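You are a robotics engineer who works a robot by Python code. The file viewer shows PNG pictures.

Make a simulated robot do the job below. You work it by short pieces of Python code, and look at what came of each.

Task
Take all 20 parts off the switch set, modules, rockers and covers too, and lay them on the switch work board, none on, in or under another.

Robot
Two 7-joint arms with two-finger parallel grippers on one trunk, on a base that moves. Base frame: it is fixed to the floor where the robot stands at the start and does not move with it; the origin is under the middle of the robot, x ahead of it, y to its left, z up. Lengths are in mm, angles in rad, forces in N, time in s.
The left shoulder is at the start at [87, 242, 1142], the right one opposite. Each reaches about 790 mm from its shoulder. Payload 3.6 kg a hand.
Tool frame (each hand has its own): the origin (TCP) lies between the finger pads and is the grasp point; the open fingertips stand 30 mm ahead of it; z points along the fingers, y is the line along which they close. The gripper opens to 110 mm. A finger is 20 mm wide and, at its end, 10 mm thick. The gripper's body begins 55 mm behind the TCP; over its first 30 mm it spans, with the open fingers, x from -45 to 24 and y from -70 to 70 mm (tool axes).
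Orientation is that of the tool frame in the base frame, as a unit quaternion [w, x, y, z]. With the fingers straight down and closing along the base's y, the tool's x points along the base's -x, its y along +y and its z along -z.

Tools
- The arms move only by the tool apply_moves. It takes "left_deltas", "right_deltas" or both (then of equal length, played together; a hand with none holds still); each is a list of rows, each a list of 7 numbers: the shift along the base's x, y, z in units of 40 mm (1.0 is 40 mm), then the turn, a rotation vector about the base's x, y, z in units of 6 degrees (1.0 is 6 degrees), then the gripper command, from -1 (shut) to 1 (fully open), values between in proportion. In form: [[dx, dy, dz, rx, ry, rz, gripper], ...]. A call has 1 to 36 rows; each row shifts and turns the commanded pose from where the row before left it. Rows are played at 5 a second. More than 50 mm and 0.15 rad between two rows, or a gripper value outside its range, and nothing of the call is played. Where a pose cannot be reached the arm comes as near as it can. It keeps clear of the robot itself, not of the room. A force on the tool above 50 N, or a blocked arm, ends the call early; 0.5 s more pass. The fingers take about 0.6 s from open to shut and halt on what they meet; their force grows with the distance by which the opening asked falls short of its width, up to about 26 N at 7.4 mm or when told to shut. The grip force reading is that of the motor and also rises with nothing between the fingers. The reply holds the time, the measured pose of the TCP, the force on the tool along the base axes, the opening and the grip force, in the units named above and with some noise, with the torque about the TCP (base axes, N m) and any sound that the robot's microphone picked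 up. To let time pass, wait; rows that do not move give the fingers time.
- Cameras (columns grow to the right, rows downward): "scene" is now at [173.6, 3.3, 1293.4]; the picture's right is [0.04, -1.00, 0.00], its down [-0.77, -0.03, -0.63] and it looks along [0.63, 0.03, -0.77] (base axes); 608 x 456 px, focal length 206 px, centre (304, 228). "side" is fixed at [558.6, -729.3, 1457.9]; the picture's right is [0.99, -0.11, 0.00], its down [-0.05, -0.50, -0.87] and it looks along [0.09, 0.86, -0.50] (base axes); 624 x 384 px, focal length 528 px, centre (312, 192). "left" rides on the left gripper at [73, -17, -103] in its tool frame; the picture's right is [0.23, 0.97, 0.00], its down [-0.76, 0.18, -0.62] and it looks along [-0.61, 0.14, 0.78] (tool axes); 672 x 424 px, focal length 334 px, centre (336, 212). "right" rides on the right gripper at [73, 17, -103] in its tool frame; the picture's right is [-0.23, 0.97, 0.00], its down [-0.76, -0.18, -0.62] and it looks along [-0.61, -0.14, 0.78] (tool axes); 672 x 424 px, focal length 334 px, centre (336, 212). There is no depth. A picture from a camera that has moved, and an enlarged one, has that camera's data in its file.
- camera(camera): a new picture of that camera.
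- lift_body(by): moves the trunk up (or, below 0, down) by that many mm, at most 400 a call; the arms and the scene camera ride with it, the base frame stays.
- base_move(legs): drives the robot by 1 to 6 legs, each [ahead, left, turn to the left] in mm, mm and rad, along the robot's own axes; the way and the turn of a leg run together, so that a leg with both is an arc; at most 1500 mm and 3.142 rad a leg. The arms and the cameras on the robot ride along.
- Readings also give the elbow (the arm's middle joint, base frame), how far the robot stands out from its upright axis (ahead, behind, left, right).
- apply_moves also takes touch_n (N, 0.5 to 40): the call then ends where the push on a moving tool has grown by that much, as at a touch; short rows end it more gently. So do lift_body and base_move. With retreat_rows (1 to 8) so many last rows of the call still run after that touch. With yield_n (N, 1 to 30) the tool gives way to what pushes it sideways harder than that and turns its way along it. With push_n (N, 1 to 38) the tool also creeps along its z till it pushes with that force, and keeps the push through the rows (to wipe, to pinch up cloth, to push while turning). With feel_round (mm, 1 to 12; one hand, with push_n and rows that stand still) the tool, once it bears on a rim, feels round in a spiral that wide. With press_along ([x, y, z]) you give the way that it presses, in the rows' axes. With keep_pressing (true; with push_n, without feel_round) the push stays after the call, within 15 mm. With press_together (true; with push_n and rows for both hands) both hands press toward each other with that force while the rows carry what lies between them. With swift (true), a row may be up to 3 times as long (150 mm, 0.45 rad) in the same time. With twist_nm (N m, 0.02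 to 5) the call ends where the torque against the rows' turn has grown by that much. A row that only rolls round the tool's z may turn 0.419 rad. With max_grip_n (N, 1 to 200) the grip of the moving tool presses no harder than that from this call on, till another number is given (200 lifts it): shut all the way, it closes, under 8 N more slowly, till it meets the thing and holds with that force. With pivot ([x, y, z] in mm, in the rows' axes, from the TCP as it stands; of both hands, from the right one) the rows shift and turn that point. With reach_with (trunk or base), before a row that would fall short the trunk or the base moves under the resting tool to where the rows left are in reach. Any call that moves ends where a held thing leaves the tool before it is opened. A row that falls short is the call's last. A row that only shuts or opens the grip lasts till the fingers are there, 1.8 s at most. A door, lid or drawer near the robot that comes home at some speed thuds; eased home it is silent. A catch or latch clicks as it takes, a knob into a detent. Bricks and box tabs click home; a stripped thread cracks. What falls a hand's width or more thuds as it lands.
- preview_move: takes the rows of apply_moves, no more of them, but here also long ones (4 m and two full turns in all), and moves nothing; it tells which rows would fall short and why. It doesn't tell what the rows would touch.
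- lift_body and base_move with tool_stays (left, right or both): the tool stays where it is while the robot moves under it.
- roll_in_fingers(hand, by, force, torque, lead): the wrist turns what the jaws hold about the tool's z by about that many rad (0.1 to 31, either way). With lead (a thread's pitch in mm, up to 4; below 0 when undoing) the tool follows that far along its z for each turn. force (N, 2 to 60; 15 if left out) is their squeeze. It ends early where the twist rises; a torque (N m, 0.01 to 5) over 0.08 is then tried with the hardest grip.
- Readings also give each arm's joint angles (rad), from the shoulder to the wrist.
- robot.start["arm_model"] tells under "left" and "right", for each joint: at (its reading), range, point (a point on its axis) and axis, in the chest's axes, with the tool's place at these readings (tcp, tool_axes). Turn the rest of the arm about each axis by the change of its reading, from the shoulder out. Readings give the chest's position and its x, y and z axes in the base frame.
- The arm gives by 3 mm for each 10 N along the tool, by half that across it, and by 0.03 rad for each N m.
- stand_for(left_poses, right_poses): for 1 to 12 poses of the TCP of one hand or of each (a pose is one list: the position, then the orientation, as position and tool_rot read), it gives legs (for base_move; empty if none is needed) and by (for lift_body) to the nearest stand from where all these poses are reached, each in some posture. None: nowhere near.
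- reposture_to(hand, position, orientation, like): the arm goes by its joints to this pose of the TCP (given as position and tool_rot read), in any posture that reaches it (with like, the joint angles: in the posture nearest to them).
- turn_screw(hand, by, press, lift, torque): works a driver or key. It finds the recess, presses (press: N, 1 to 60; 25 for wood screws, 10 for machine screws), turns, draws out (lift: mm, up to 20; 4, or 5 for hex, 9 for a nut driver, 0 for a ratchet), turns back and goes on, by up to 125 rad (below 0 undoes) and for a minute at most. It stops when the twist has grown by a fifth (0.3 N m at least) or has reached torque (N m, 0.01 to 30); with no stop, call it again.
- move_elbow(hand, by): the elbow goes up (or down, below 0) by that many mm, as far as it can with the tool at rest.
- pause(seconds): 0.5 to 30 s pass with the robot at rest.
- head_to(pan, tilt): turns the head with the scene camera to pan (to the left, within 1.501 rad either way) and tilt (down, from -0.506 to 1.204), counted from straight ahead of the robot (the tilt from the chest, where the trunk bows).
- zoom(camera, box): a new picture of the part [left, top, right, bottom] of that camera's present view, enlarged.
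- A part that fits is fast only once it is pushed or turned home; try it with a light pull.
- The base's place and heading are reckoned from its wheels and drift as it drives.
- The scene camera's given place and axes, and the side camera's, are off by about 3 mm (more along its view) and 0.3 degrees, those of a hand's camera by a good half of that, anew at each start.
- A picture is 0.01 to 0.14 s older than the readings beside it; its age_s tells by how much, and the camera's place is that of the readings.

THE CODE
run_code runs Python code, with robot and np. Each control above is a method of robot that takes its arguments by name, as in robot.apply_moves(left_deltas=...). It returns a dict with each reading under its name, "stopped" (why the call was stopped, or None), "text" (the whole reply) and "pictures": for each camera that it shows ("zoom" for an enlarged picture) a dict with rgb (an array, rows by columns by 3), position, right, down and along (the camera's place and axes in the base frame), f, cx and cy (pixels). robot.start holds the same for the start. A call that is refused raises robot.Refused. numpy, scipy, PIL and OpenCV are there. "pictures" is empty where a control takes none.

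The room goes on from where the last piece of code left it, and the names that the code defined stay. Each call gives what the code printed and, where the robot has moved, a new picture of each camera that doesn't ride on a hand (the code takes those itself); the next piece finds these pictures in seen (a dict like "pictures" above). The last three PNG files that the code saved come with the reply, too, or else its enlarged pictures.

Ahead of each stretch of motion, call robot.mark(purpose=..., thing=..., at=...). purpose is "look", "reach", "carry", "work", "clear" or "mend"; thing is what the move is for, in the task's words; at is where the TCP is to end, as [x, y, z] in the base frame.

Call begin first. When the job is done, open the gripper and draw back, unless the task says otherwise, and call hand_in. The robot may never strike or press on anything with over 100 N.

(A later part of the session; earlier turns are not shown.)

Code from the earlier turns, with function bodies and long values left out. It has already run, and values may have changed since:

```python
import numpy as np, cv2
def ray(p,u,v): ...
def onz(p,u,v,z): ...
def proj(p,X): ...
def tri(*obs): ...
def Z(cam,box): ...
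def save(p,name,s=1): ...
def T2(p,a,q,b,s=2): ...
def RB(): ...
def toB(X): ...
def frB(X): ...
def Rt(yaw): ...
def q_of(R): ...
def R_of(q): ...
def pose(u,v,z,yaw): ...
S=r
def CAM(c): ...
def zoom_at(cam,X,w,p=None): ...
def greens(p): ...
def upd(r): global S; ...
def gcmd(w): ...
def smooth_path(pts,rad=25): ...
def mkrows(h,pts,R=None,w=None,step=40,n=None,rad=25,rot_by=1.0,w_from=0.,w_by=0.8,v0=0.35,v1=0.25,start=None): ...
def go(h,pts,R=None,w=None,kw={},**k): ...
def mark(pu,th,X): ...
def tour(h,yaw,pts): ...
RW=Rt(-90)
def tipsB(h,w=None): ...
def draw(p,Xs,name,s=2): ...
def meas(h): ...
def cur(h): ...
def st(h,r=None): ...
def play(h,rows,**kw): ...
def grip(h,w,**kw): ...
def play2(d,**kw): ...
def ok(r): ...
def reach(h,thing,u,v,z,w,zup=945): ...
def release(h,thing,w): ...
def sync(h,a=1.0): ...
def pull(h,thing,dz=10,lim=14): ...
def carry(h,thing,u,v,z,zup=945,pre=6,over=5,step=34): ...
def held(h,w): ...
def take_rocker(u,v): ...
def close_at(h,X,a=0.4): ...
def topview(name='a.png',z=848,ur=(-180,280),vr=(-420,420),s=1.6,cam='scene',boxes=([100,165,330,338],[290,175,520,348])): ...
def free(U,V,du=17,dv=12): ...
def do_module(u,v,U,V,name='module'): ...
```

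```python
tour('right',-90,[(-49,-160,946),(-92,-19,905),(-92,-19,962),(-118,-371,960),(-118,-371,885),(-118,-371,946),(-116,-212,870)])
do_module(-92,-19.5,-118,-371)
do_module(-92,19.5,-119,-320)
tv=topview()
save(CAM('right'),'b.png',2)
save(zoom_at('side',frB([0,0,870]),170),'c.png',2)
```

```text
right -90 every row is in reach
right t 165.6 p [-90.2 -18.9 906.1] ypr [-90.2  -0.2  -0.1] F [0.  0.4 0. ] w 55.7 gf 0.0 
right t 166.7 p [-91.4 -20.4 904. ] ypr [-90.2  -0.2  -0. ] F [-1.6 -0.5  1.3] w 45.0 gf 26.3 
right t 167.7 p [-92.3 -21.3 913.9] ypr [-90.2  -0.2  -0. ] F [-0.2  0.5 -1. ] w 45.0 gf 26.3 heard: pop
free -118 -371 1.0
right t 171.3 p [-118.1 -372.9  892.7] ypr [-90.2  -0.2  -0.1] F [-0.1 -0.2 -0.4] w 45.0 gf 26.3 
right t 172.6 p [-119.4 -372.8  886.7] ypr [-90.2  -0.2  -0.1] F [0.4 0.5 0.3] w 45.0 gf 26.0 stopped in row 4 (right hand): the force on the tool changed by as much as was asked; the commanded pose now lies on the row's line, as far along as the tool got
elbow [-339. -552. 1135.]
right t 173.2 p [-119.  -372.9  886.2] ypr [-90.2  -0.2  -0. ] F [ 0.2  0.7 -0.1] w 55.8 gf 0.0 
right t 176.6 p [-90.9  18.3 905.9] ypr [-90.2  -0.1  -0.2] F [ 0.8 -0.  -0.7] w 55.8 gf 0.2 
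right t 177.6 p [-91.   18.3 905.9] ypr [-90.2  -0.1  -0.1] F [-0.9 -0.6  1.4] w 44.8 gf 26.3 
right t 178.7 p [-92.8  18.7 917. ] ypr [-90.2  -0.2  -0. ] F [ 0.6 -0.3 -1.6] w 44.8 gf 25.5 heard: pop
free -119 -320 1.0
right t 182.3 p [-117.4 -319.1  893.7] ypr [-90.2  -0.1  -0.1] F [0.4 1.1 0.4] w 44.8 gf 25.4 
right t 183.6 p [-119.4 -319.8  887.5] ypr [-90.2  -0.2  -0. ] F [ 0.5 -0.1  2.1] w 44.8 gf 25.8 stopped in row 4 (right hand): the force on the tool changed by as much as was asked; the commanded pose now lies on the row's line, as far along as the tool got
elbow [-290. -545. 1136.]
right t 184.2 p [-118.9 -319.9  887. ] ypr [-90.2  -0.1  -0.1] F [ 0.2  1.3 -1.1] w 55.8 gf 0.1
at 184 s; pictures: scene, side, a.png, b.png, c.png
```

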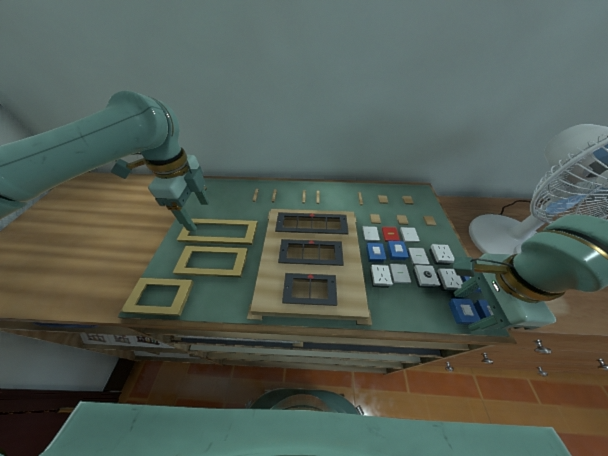

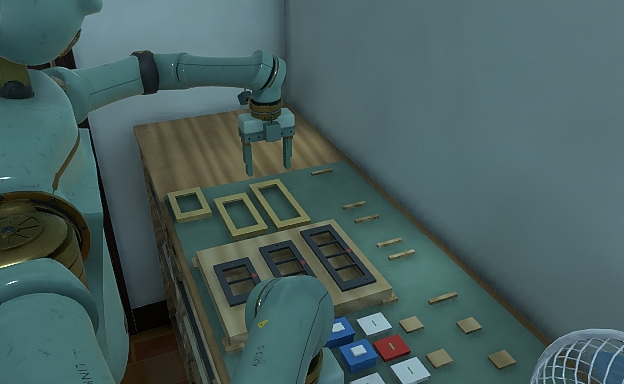

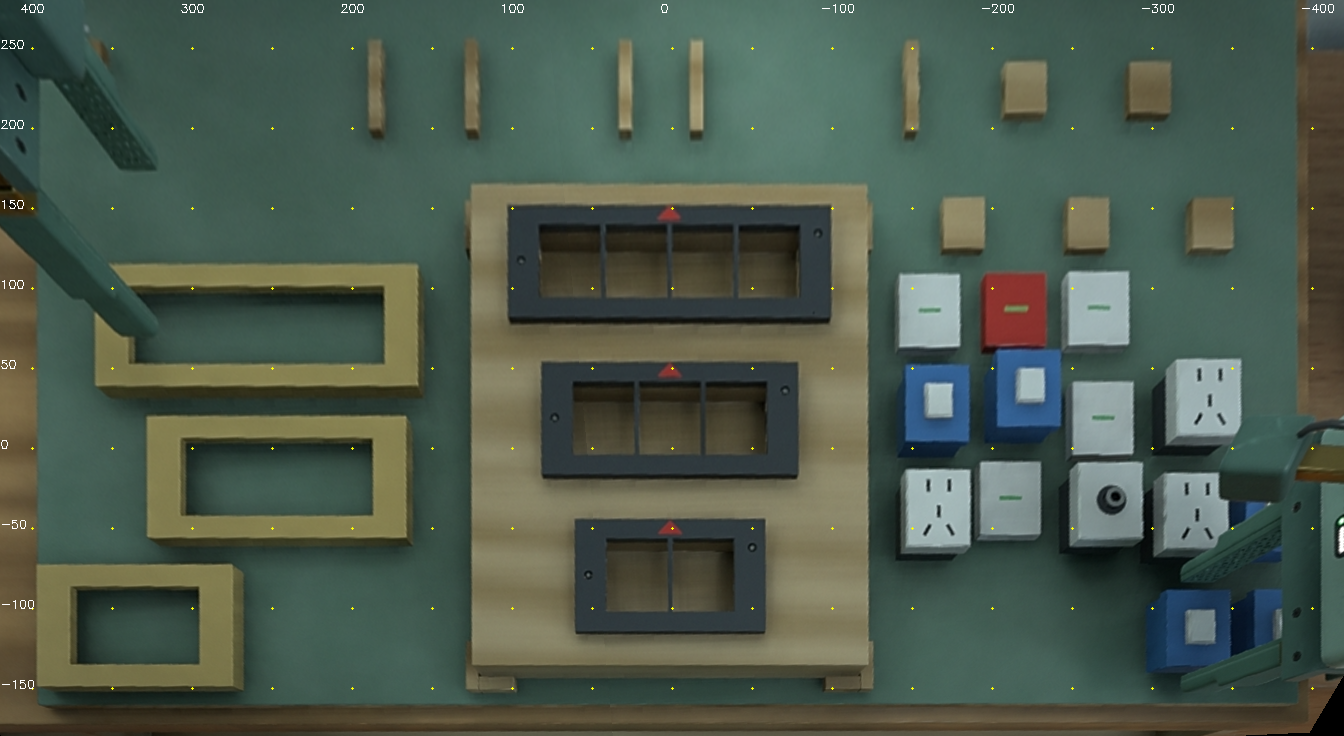

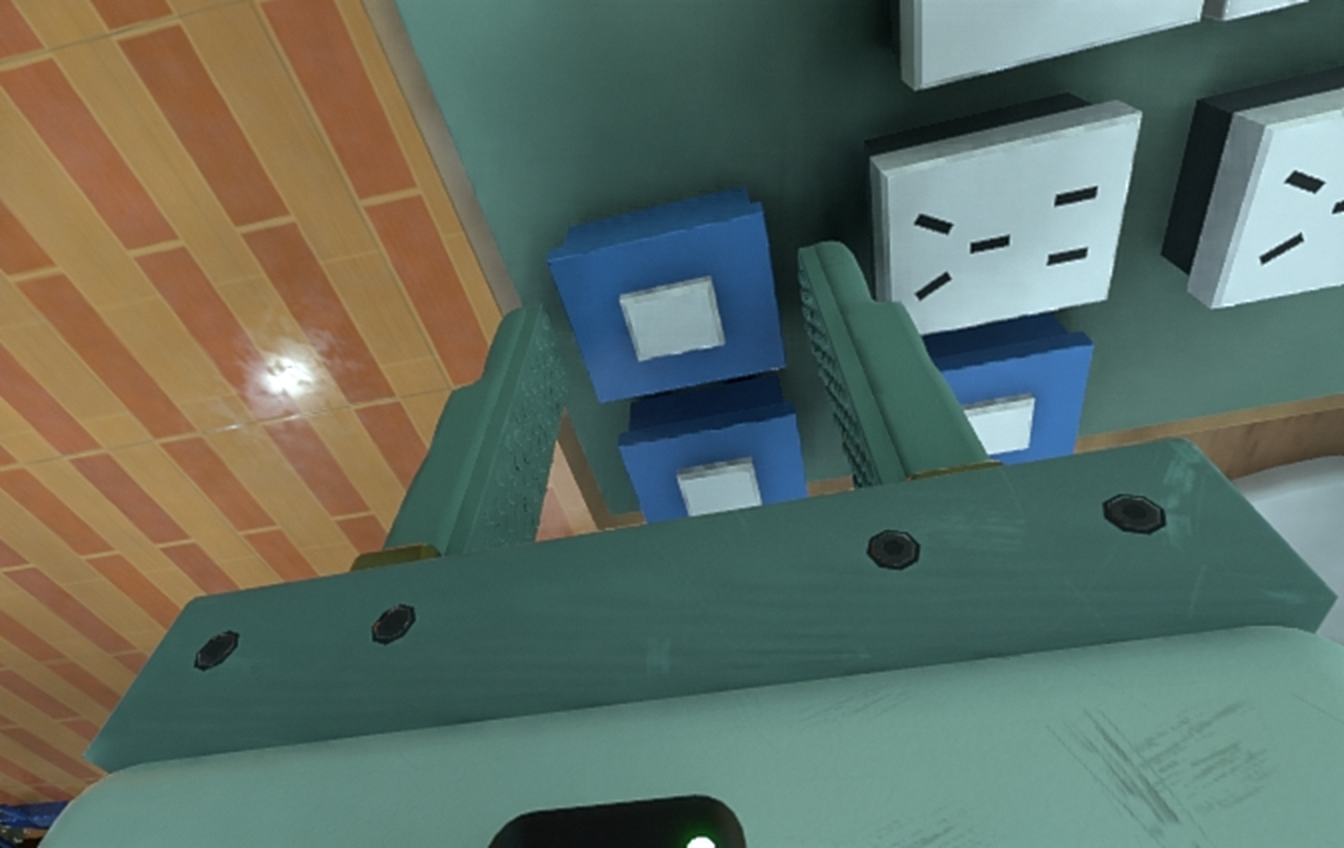

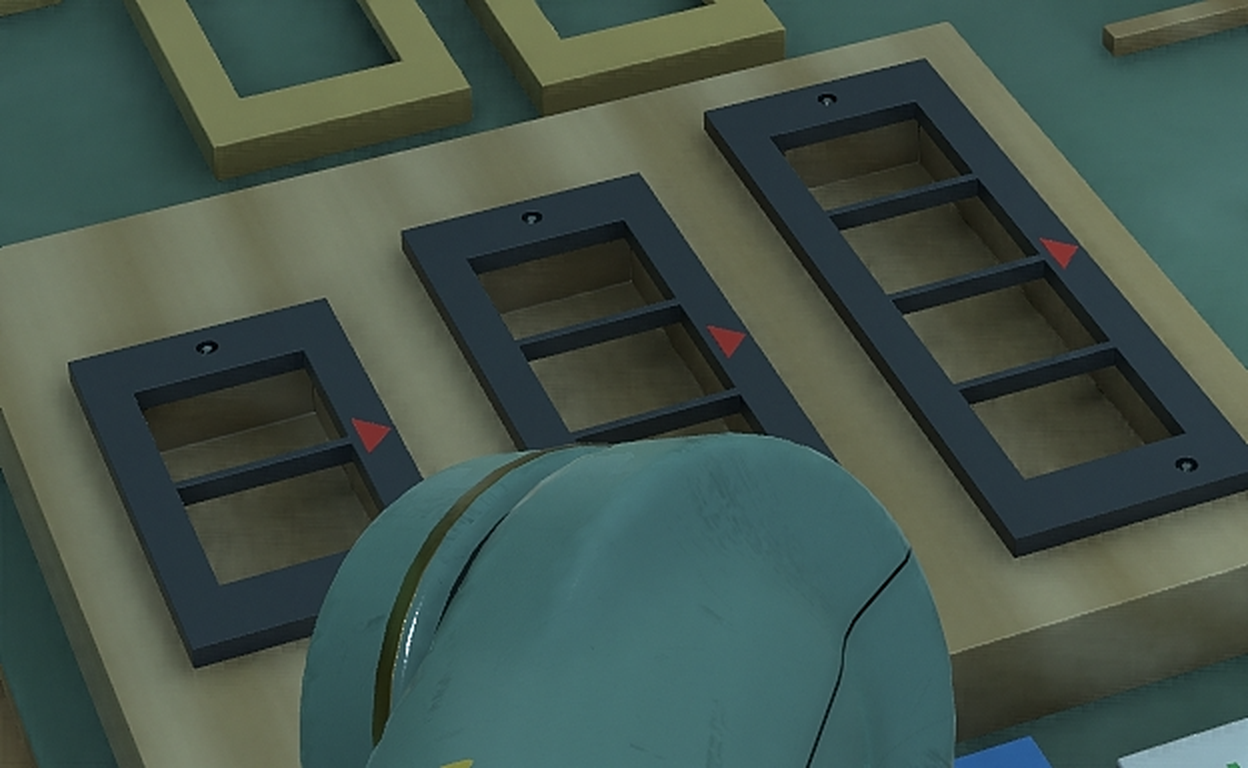

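```python
sync('right',0.3)
reach('right','frame',0,0,904,77,zup=940);sync('right',0.5)
r=go('right',[(0,0,898.6)],RW,n=2,v0=1,v1=1,kw=dict(touch_n=3))
zg=cur('right')[0][2]+(0.7 if r['stopped'] else 0)
close_at('right',(0,0,zg));held('right',66)
r=pull('right','frame',12)
save(CAM('right'),'a.png',2)
save(zoom_at('scene',frB([-40,-80,870]),220),'b.png',2)
```

```text
right t 187.6 p [  0.1  -1.3 903.8] ypr [-90.3  -0.1  -0.1] F [ 0.3 -0.7  0. ] w 76.4 gf 0.0 
right t 188.3 p [  0.3   0.9 898.2] ypr [-90.3  -0.1  -0.1] F [ 0.6 -0.4 -0.4] w 76.4 gf 0.1 
right t 189.3 p [ -0.5   1.6 898.3] ypr [-90.3  -0.2  -0.1] F [ 1.7 -1.2  1.7] w 64.6 gf 25.7 
right t 190.3 p [  0.3   1.6 910.4] ypr [-90.3  -0.2  -0.1] F [0.3 0.1 0. ] w 64.6 gf 25.8 heard: pop
at 190 s; pictures: scene, side, a.png, b.png
```

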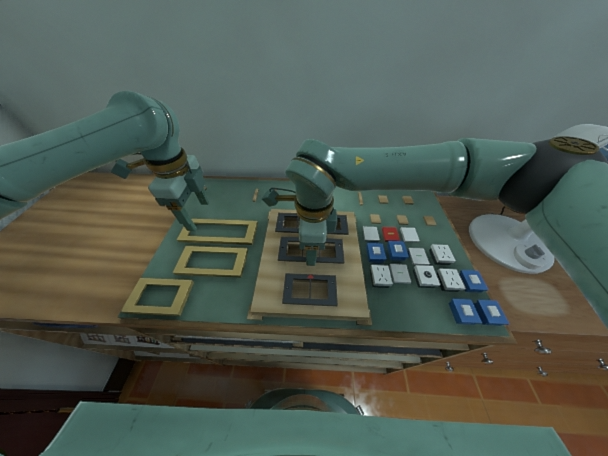

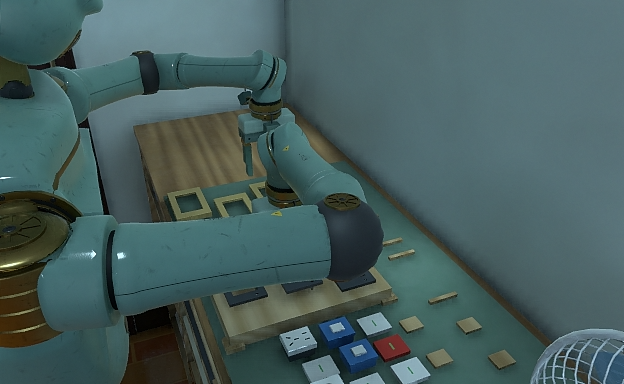

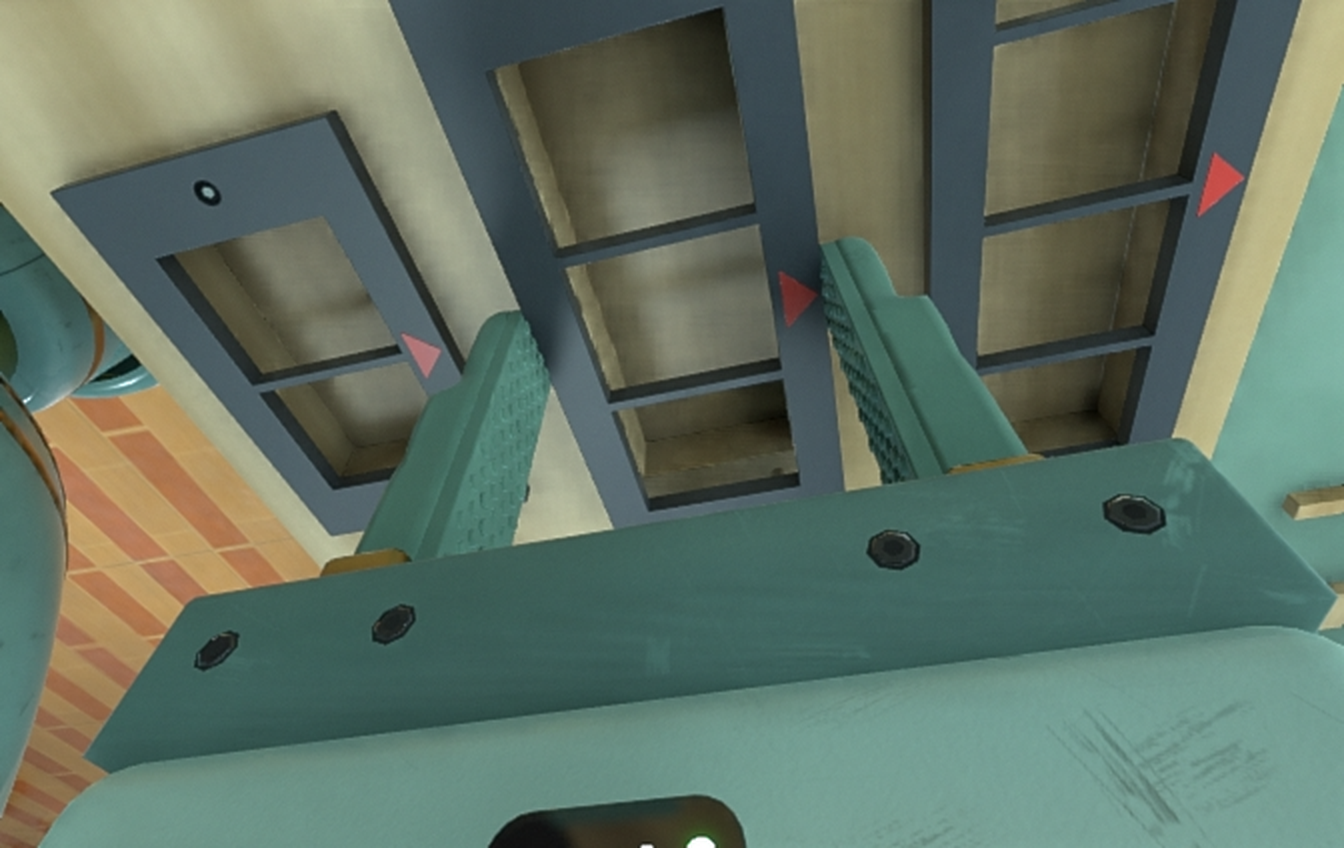

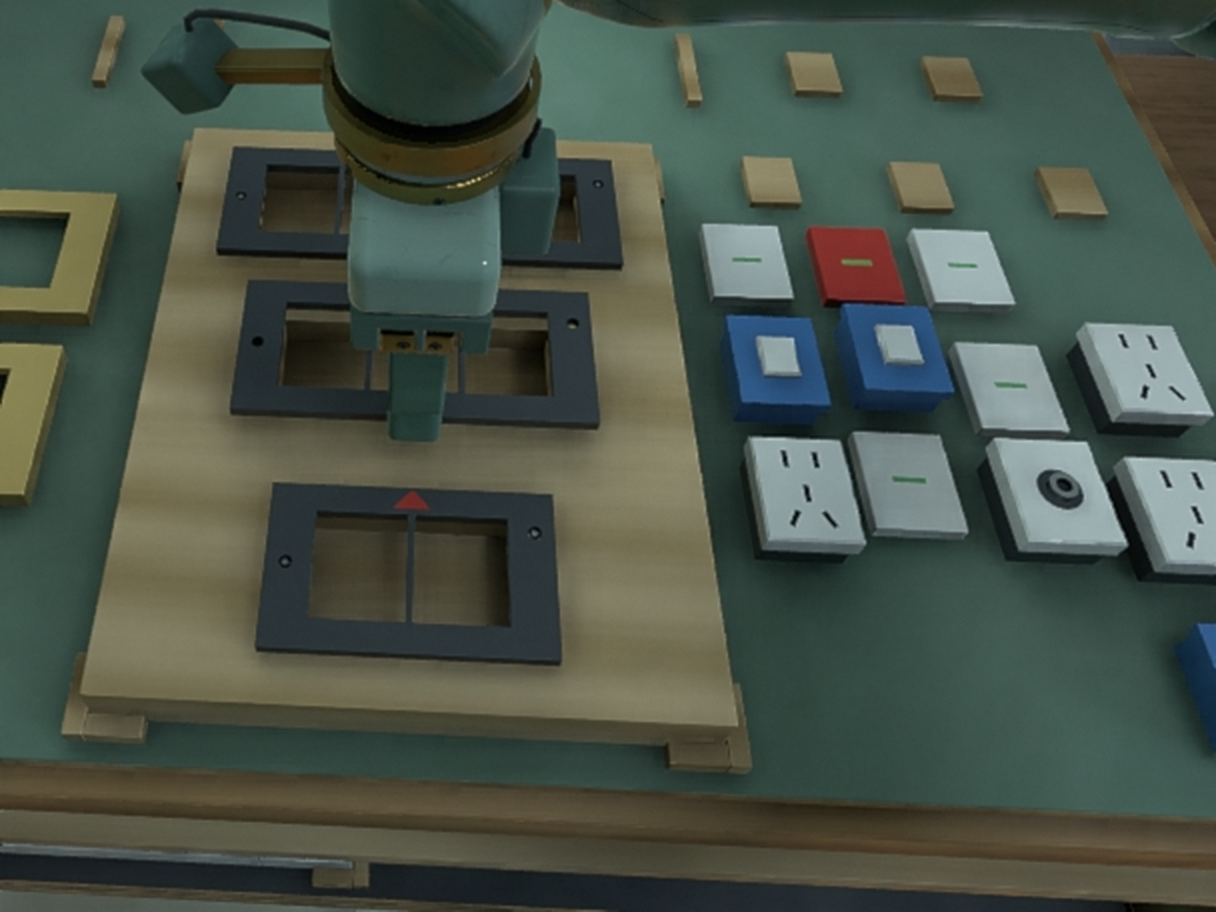

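```python
assert free(-116,-214,30,70)
sync('right',0.4)
r=carry('right','frame',-116,-212.5,870,zup=940,pre=12,step=30);held('right',65)
tv=topview()
save(CAM('right'),'b.png',2)
```

```text
free -116 -214 1.0
right t 193.4 p [-116.9 -213.1  882.8] ypr [-90.3  -0.2  -0.1] F [-0.3 -0.2 -0.8] w 64.6 gf 26.2 
right t 195.1 p [-116.7 -213.4  869.8] ypr [-90.3  -0.2  -0.1] F [-1.  -0.1  1.2] w 64.6 gf 26.5 stopped in row 6 (right hand): the force on the tool changed by as much as was asked; the commanded pose now lies on the row's line, as far along as the tool got
elbow [-173. -492. 1110.]
at 195 s; pictures: scene, side, a.png, b.png
```

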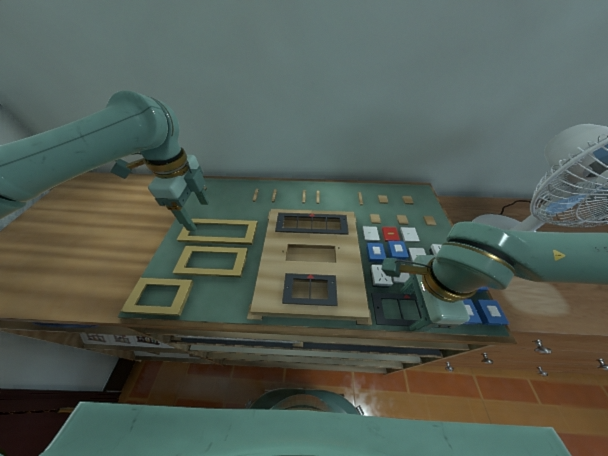

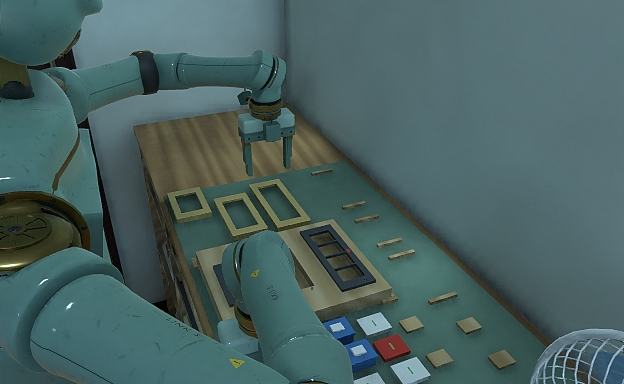

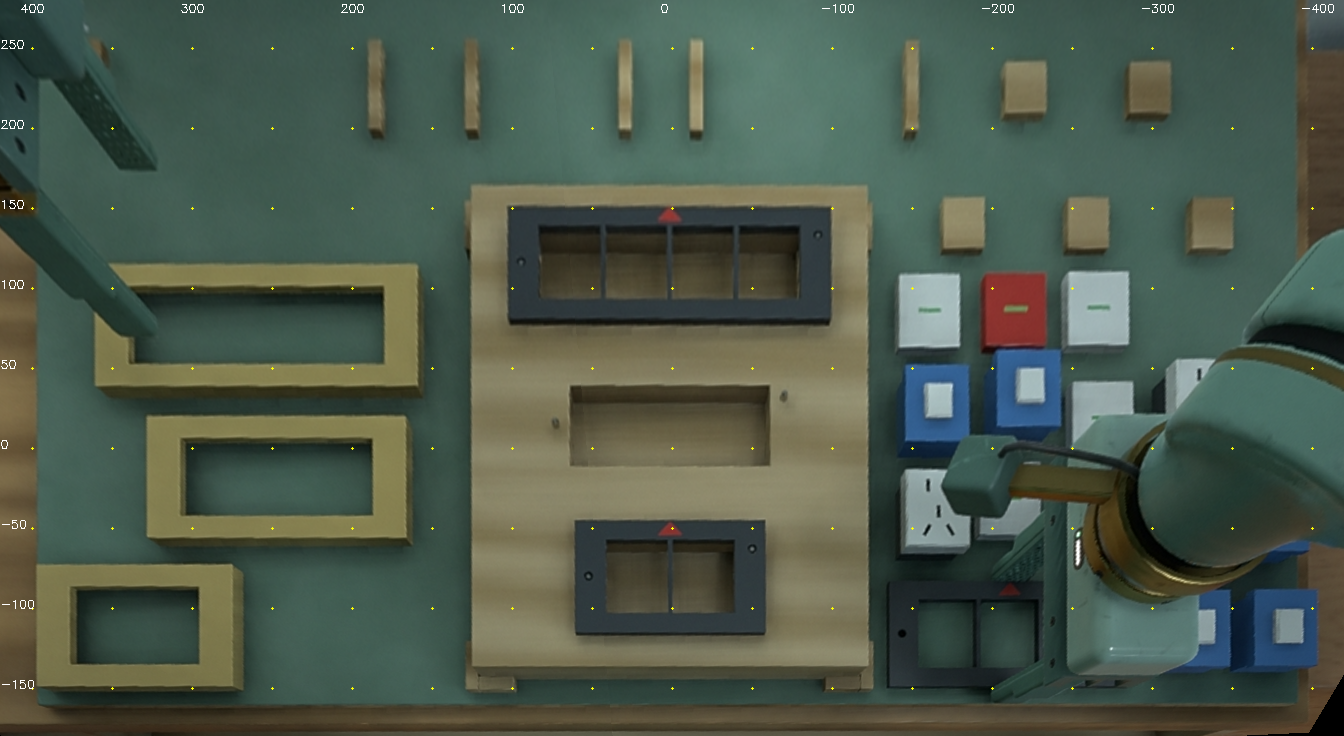

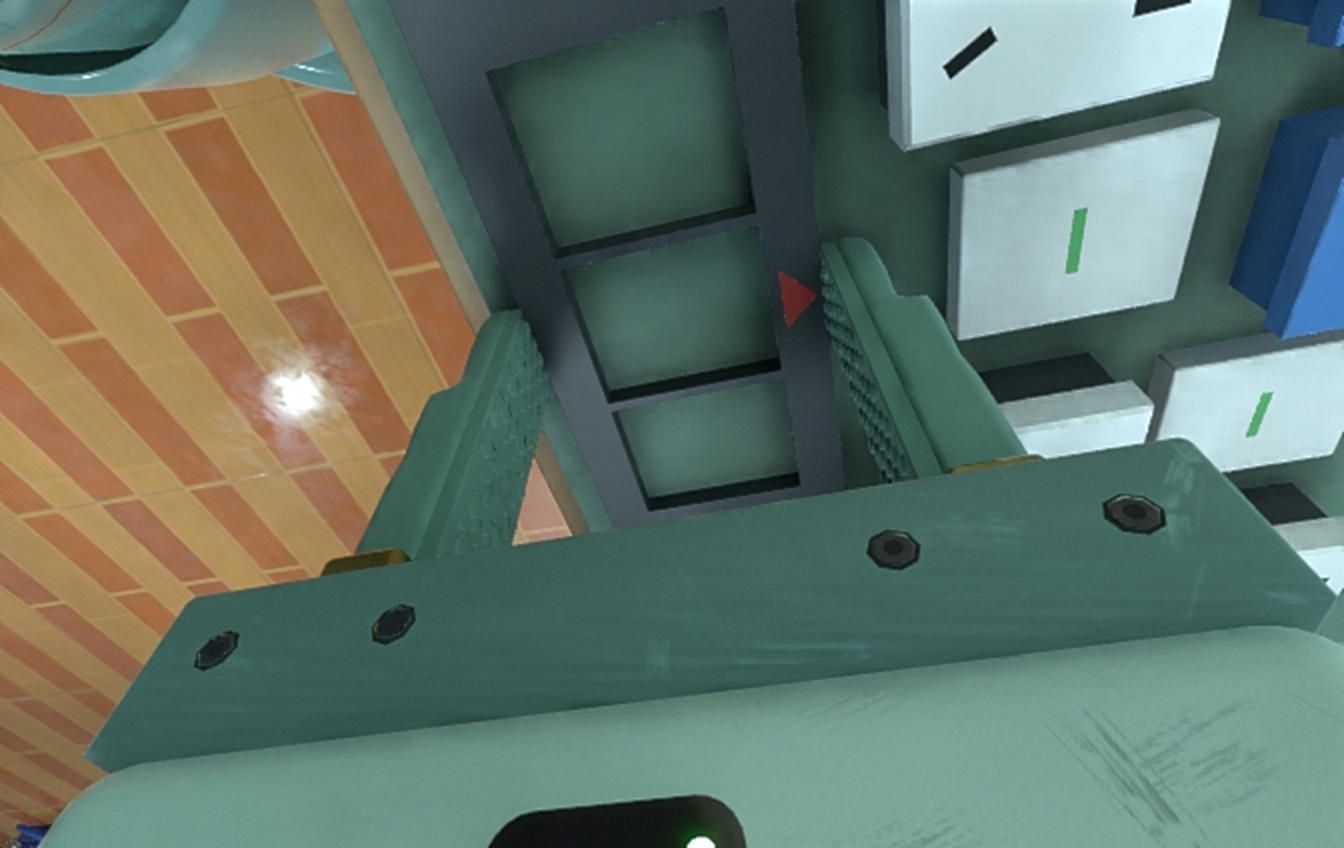

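```python
release('right','frame',76);sync('left',0.4)
mark('reach','frame',(91.5,0,898.6))
L=mkrows('left',[(91.5,0,944),(91.5,0,904)],RW,77,step=36,v1=0.12)
Rr=mkrows('right',[(-116,-213,940),(-80,-235,1070)],RW,110,n=len(L),w_from=0.35,w_by=0.9)
ok(play2({'left':L,'right':Rr}));sync('left',0.5)
r=go('left',[(91.5,0,898.6)],RW,n=2,v0=1,v1=1,kw=dict(touch_n=3))
zg=cur('left')[0][2]+(0.7 if r['stopped'] else 0)
close_at('left',(91.5,0,zg));held('left',66)
r=pull('left','frame',12)
save(CAM('left'),'b.png',2)
tv=topview()
```

```text
right t 195.9 p [-116.5 -213.4  869.9] ypr [-90.3  -0.2  -0. ] F [-0.1 -0.4 -0.1] w 75.8 gf 0.0 
left t 198.7 p [ 89.7   2.5 903.5] ypr [-90.    0.1   0.1] F [ 0.   0.8 -0.6] w 75.9 gf 0.0 
right t 198.7 p [ -80.4 -236.5 1070.5] ypr [-90.1   0.3  -0. ] F [ 0.9  0.  -1. ] w 110.1 gf 0.1 
left t 199.5 p [ 91.2   1.9 898.6] ypr [-90.    0.2   0. ] F [0.  0.8 0.4] w 75.9 gf 0.1 
left t 200.4 p [ 91.    2.  898.5] ypr [-90.    0.2   0. ] F [-1.8  1.3  0.5] w 65.4 gf 26.1 
left t 201.5 p [ 92.4  -1.5 910.9] ypr [-90.    0.3   0. ] F [ 0.1 -0.3 -0.7] w 65.4 gf 25.8 heard: pop
at 202 s; pictures: scene, side, b.png, a.png
```

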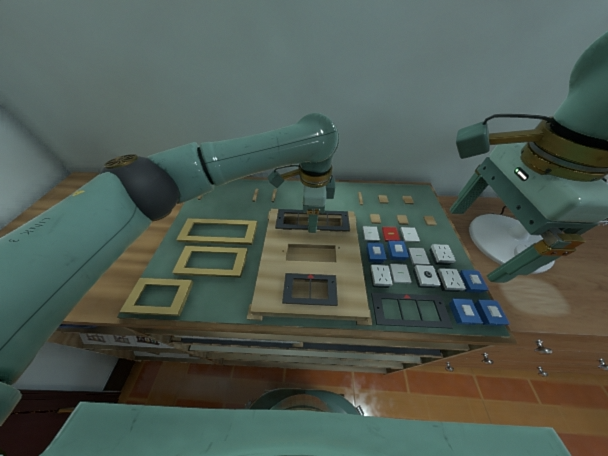

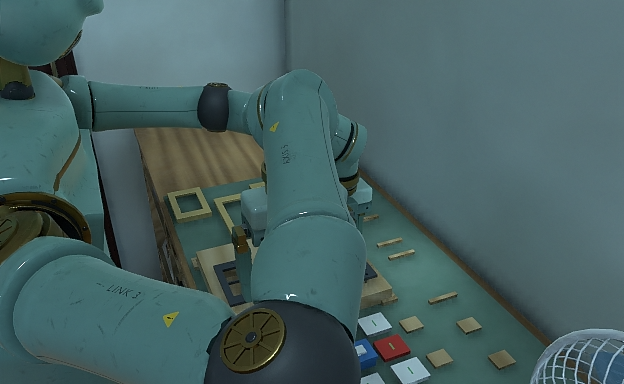

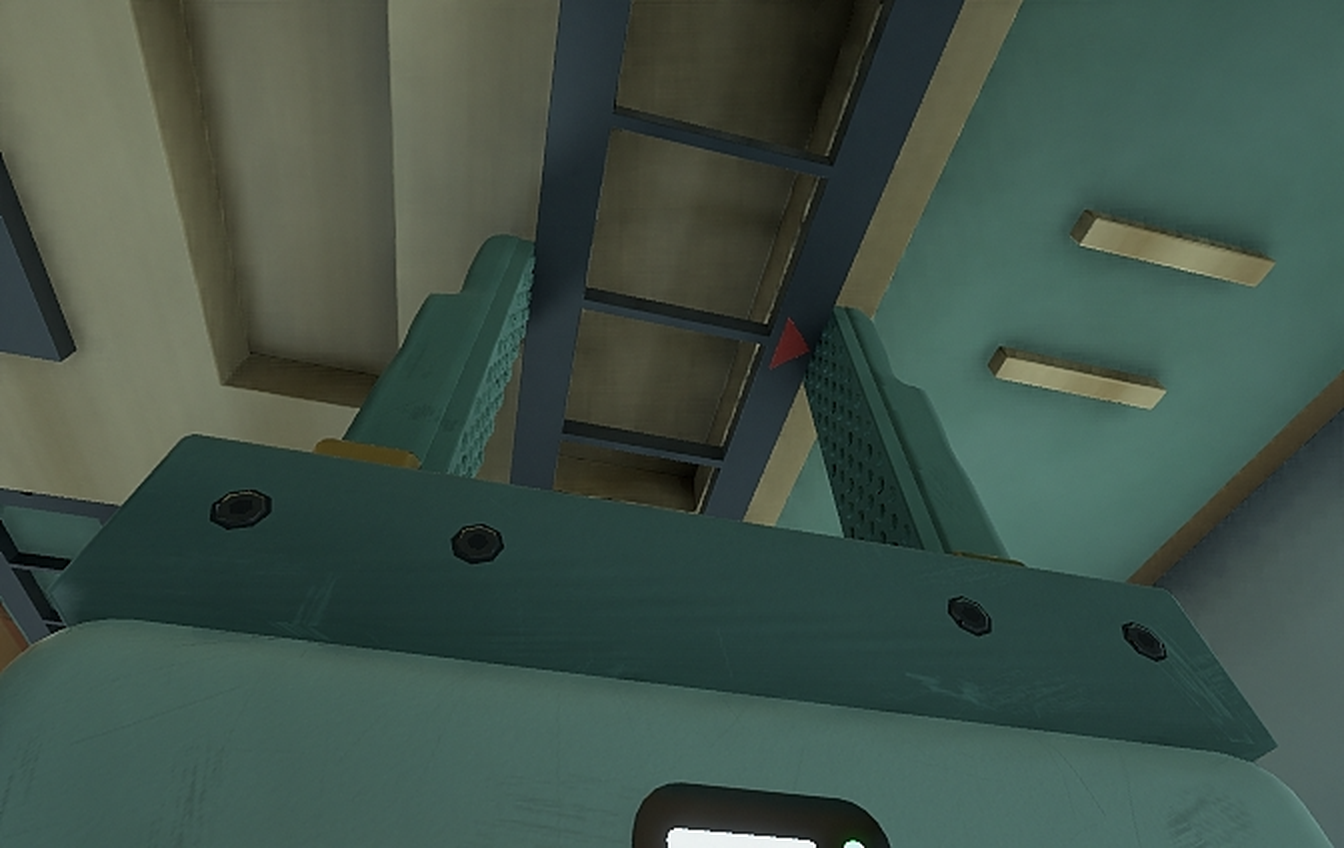

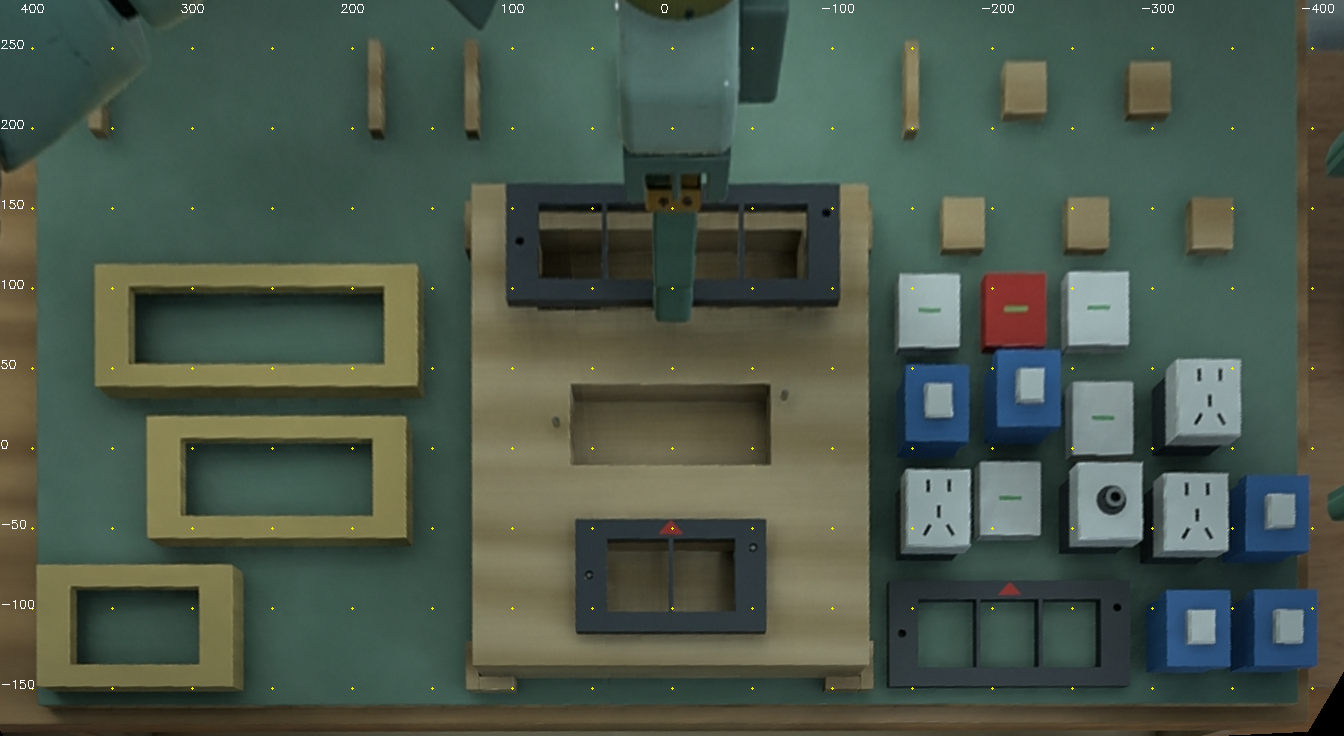

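```python
sync('left',0.4)
r=carry('left','frame',160,255,870,zup=938,pre=14,step=32);held('left',65)
tv=topview()
save(CAM('left'),'b.png',2)
```

```text
left t 204.5 p [160.2 254.4 884.4] ypr [-90.    0.3   0. ] F [ 0.7 -0.  -0.3] w 65.4 gf 26.0 
left t 206.3 p [160.3 253.6 871.3] ypr [-90.    0.3   0. ] F [ 0.2 -0.8  0.2] w 65.4 gf 26.1 stopped in row 6 (left hand): the force on the tool changed by as much as was asked; the commanded pose now lies on the row's line, as far along as the tool got
elbow [ -93.  395. 1063.]
at 206 s; pictures: scene, side, a.png, b.png
```

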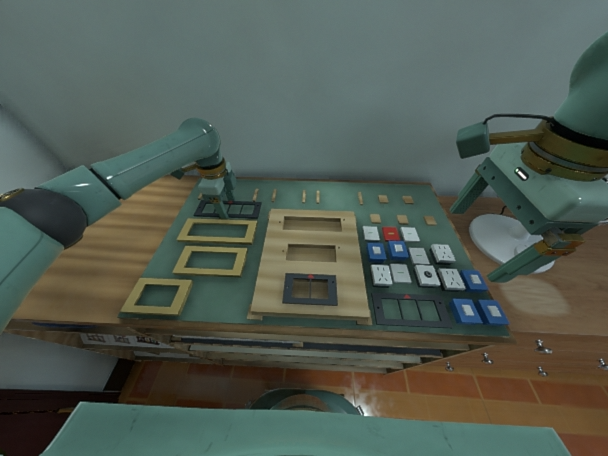

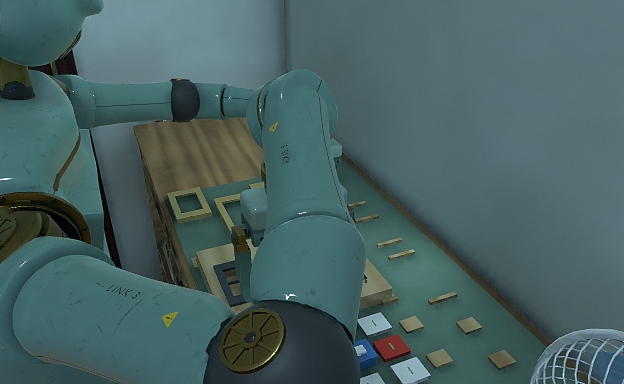

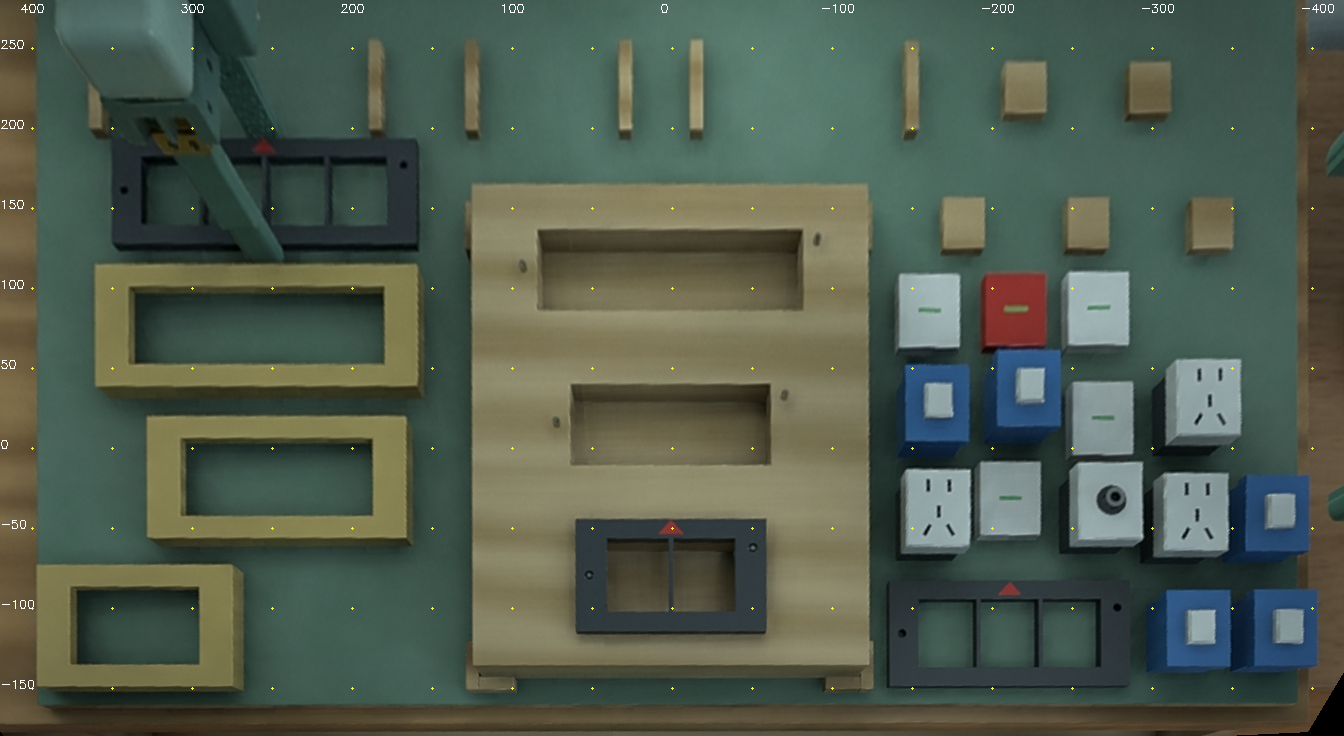

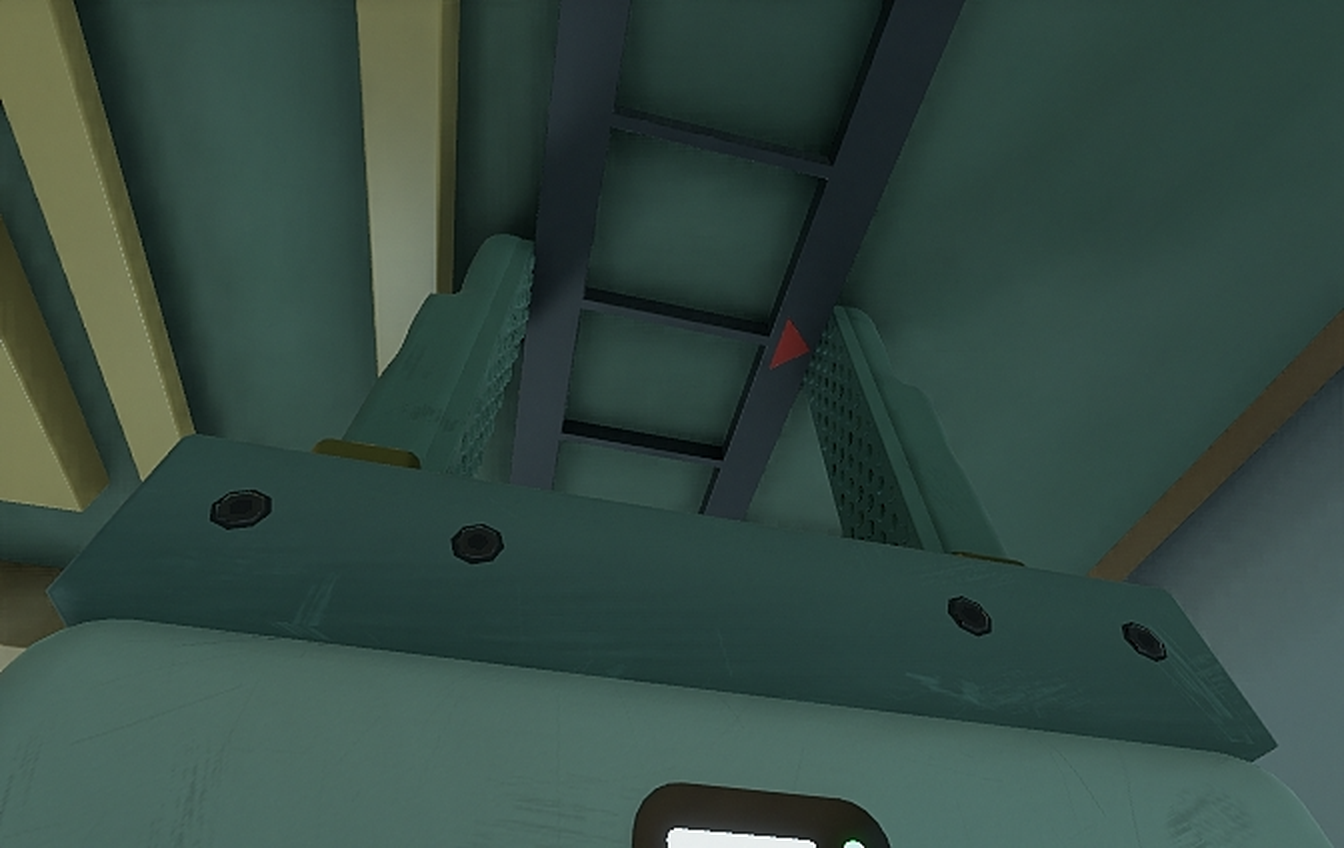

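```python
release('left','frame',72);sync('left',0.3)
reach('left','frame',-92,0,904,77,zup=938);sync('left',0.4)
r=go('left',[(-92,0,898.6)],RW,n=2,v0=1,v1=1,kw=dict(touch_n=3))
zg=cur('left')[0][2]+(0.7 if r['stopped'] else 0)
close_at('left',(-92,0,zg));held('left',66)
ok(pull('left','frame',12));held('left',66)
assert abs(S['left_wrist_force'][2])<3
assert free(-113,199,30,52)
r=carry('left','frame',-113,199,870.5,zup=936,pre=8,step=32);held('left',65)
tv=topview()
save(CAM('left'),'b.png',2)
```

```text
left t 207.0 p [160.2 253.5 871.4] ypr [-90.    0.3   0. ] F [-0.8  0.5 -0.1] w 72.4 gf 0.0 
left t 210.5 p [-91.4   0.3 902.8] ypr [-90.1   0.4   0.1] F [-1.3 -0.5  0.5] w 75.3 gf 0.0 
left t 211.2 p [-93.6   1.  897.3] ypr [-90.3   0.3   0.2] F [-0.6 -0.2 -0.6] w 75.3 gf 0.1 
left t 212.3 p [-93.5   0.9 897.1] ypr [-90.    0.    0.3] F [2.  0.  1.7] w 65.1 gf 26.3 
left t 213.3 p [-92.6  -0.2 909.7] ypr [-90.    0.1   0.2] F [-0.3  0.1 -0.1] w 65.1 gf 25.7 heard: pop
free -113 199 1.0
left t 216.0 p [-112.4  198.8  878.6] ypr [-90.    0.1   0.2] F [-0.1  0.6 -0.7] w 65.1 gf 25.8 
left t 217.5 p [-112.9  197.8  869.4] ypr [-90.    0.2   0.3] F [ 0.8 -0.1  1.9] w 65.1 gf 26.1 stopped in row 5 (left hand): the force on the tool changed by as much as was asked; the commanded pose now lies on the row's line, as far along as the tool got
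elbow [-162.  481. 1076.]
at 218 s; pictures: scene, side, a.png, b.png
```

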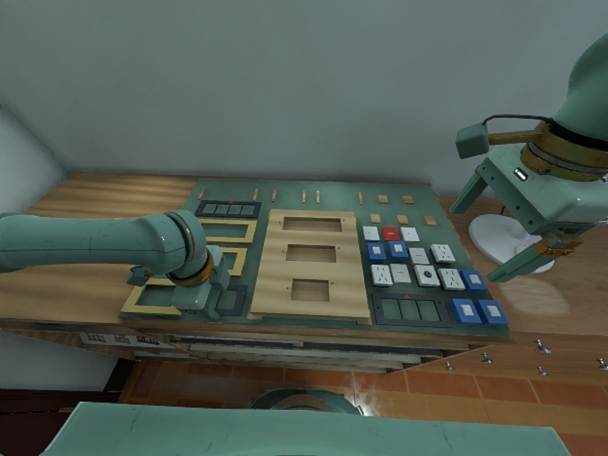

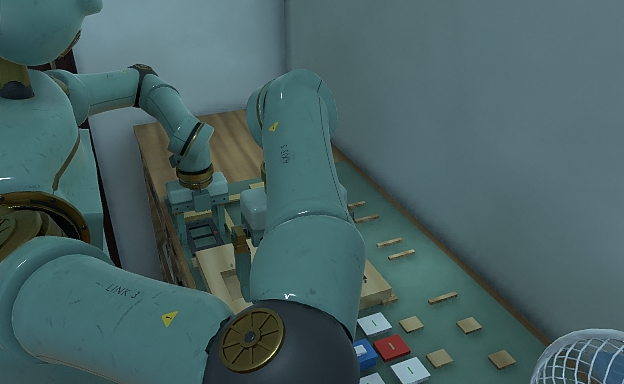

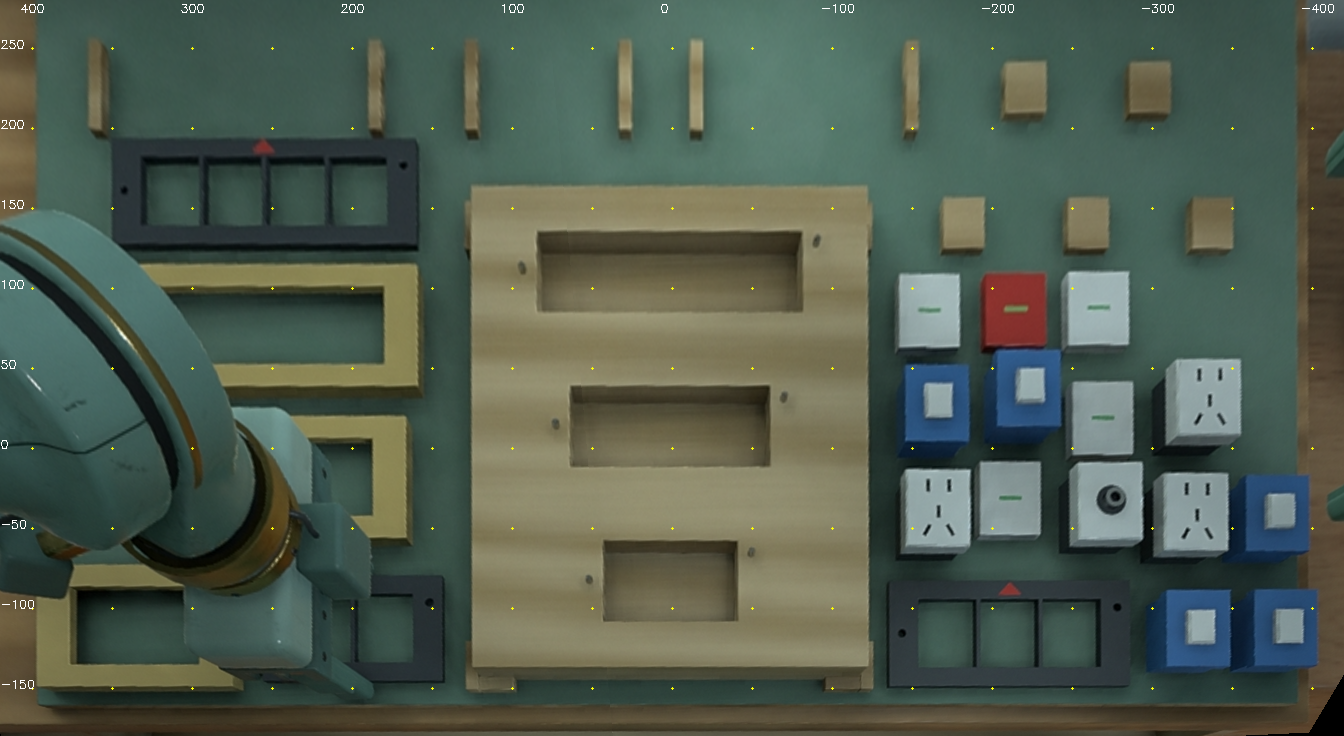

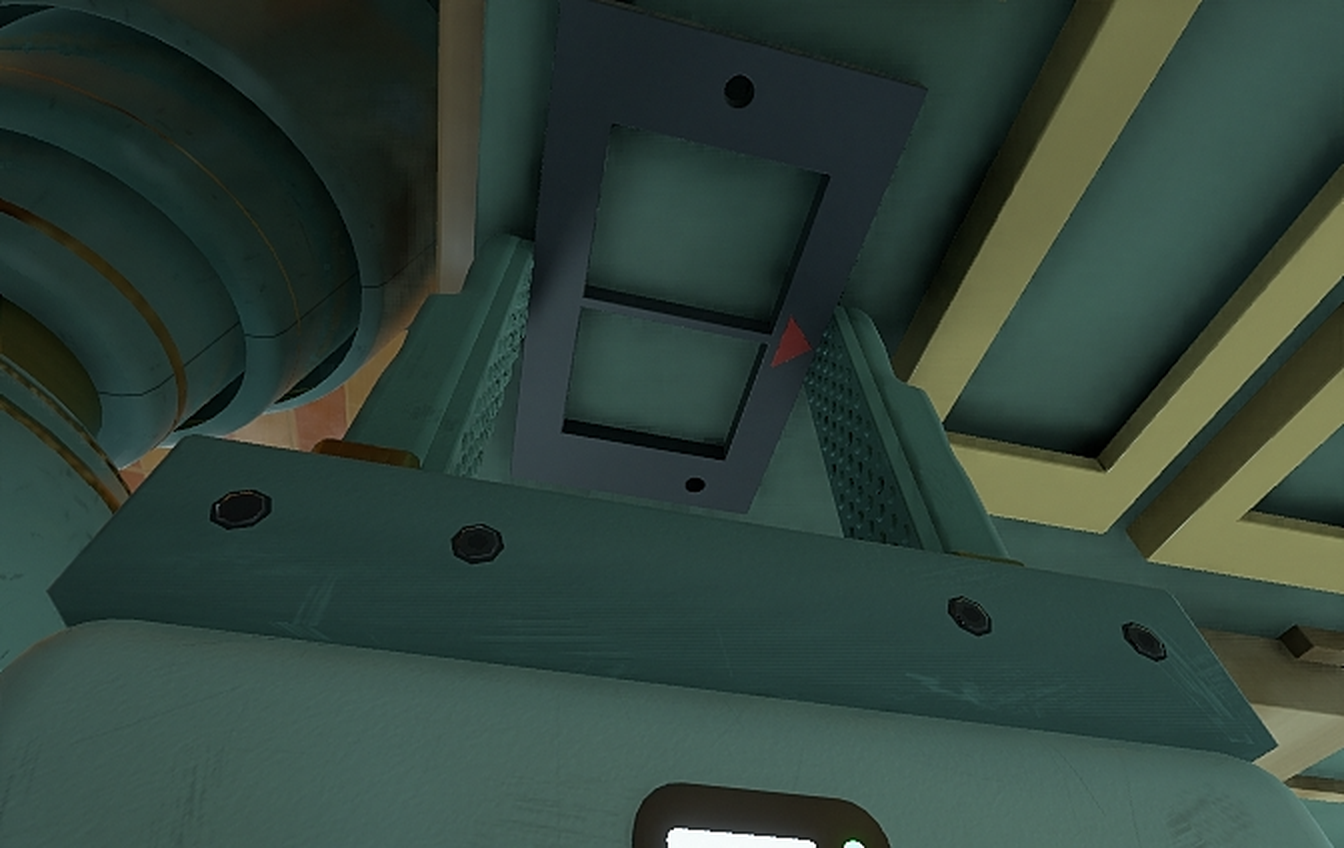

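```python
mark('clear','frame',(-80,245,1075))
grip('left',75)
ok(go('left',[(-113,199,940),(-80,245,1075)],RW,110,step=34,w_from=0.4,w_by=0.9))
tv=topview()
save(Z('scene',[350,210,520,338]),'b.png',2)
save(Z('scene',[100,185,290,328]),'c.png',2)
```

```text
left t 218.1 p [-114.   199.   868.2] ypr [-90.    0.    0.3] F [-0.3  1.4  1.8] w 75.3 gf 0.0 
left t 220.5 p [ -79.3  243.6 1075.4] ypr [-90.1   0.1  -0.2] F [ 0.2 -0.2 -0.3] w 109.8 gf 0.0
at 221 s; pictures: scene, side, a.png, b.png, c.png
```

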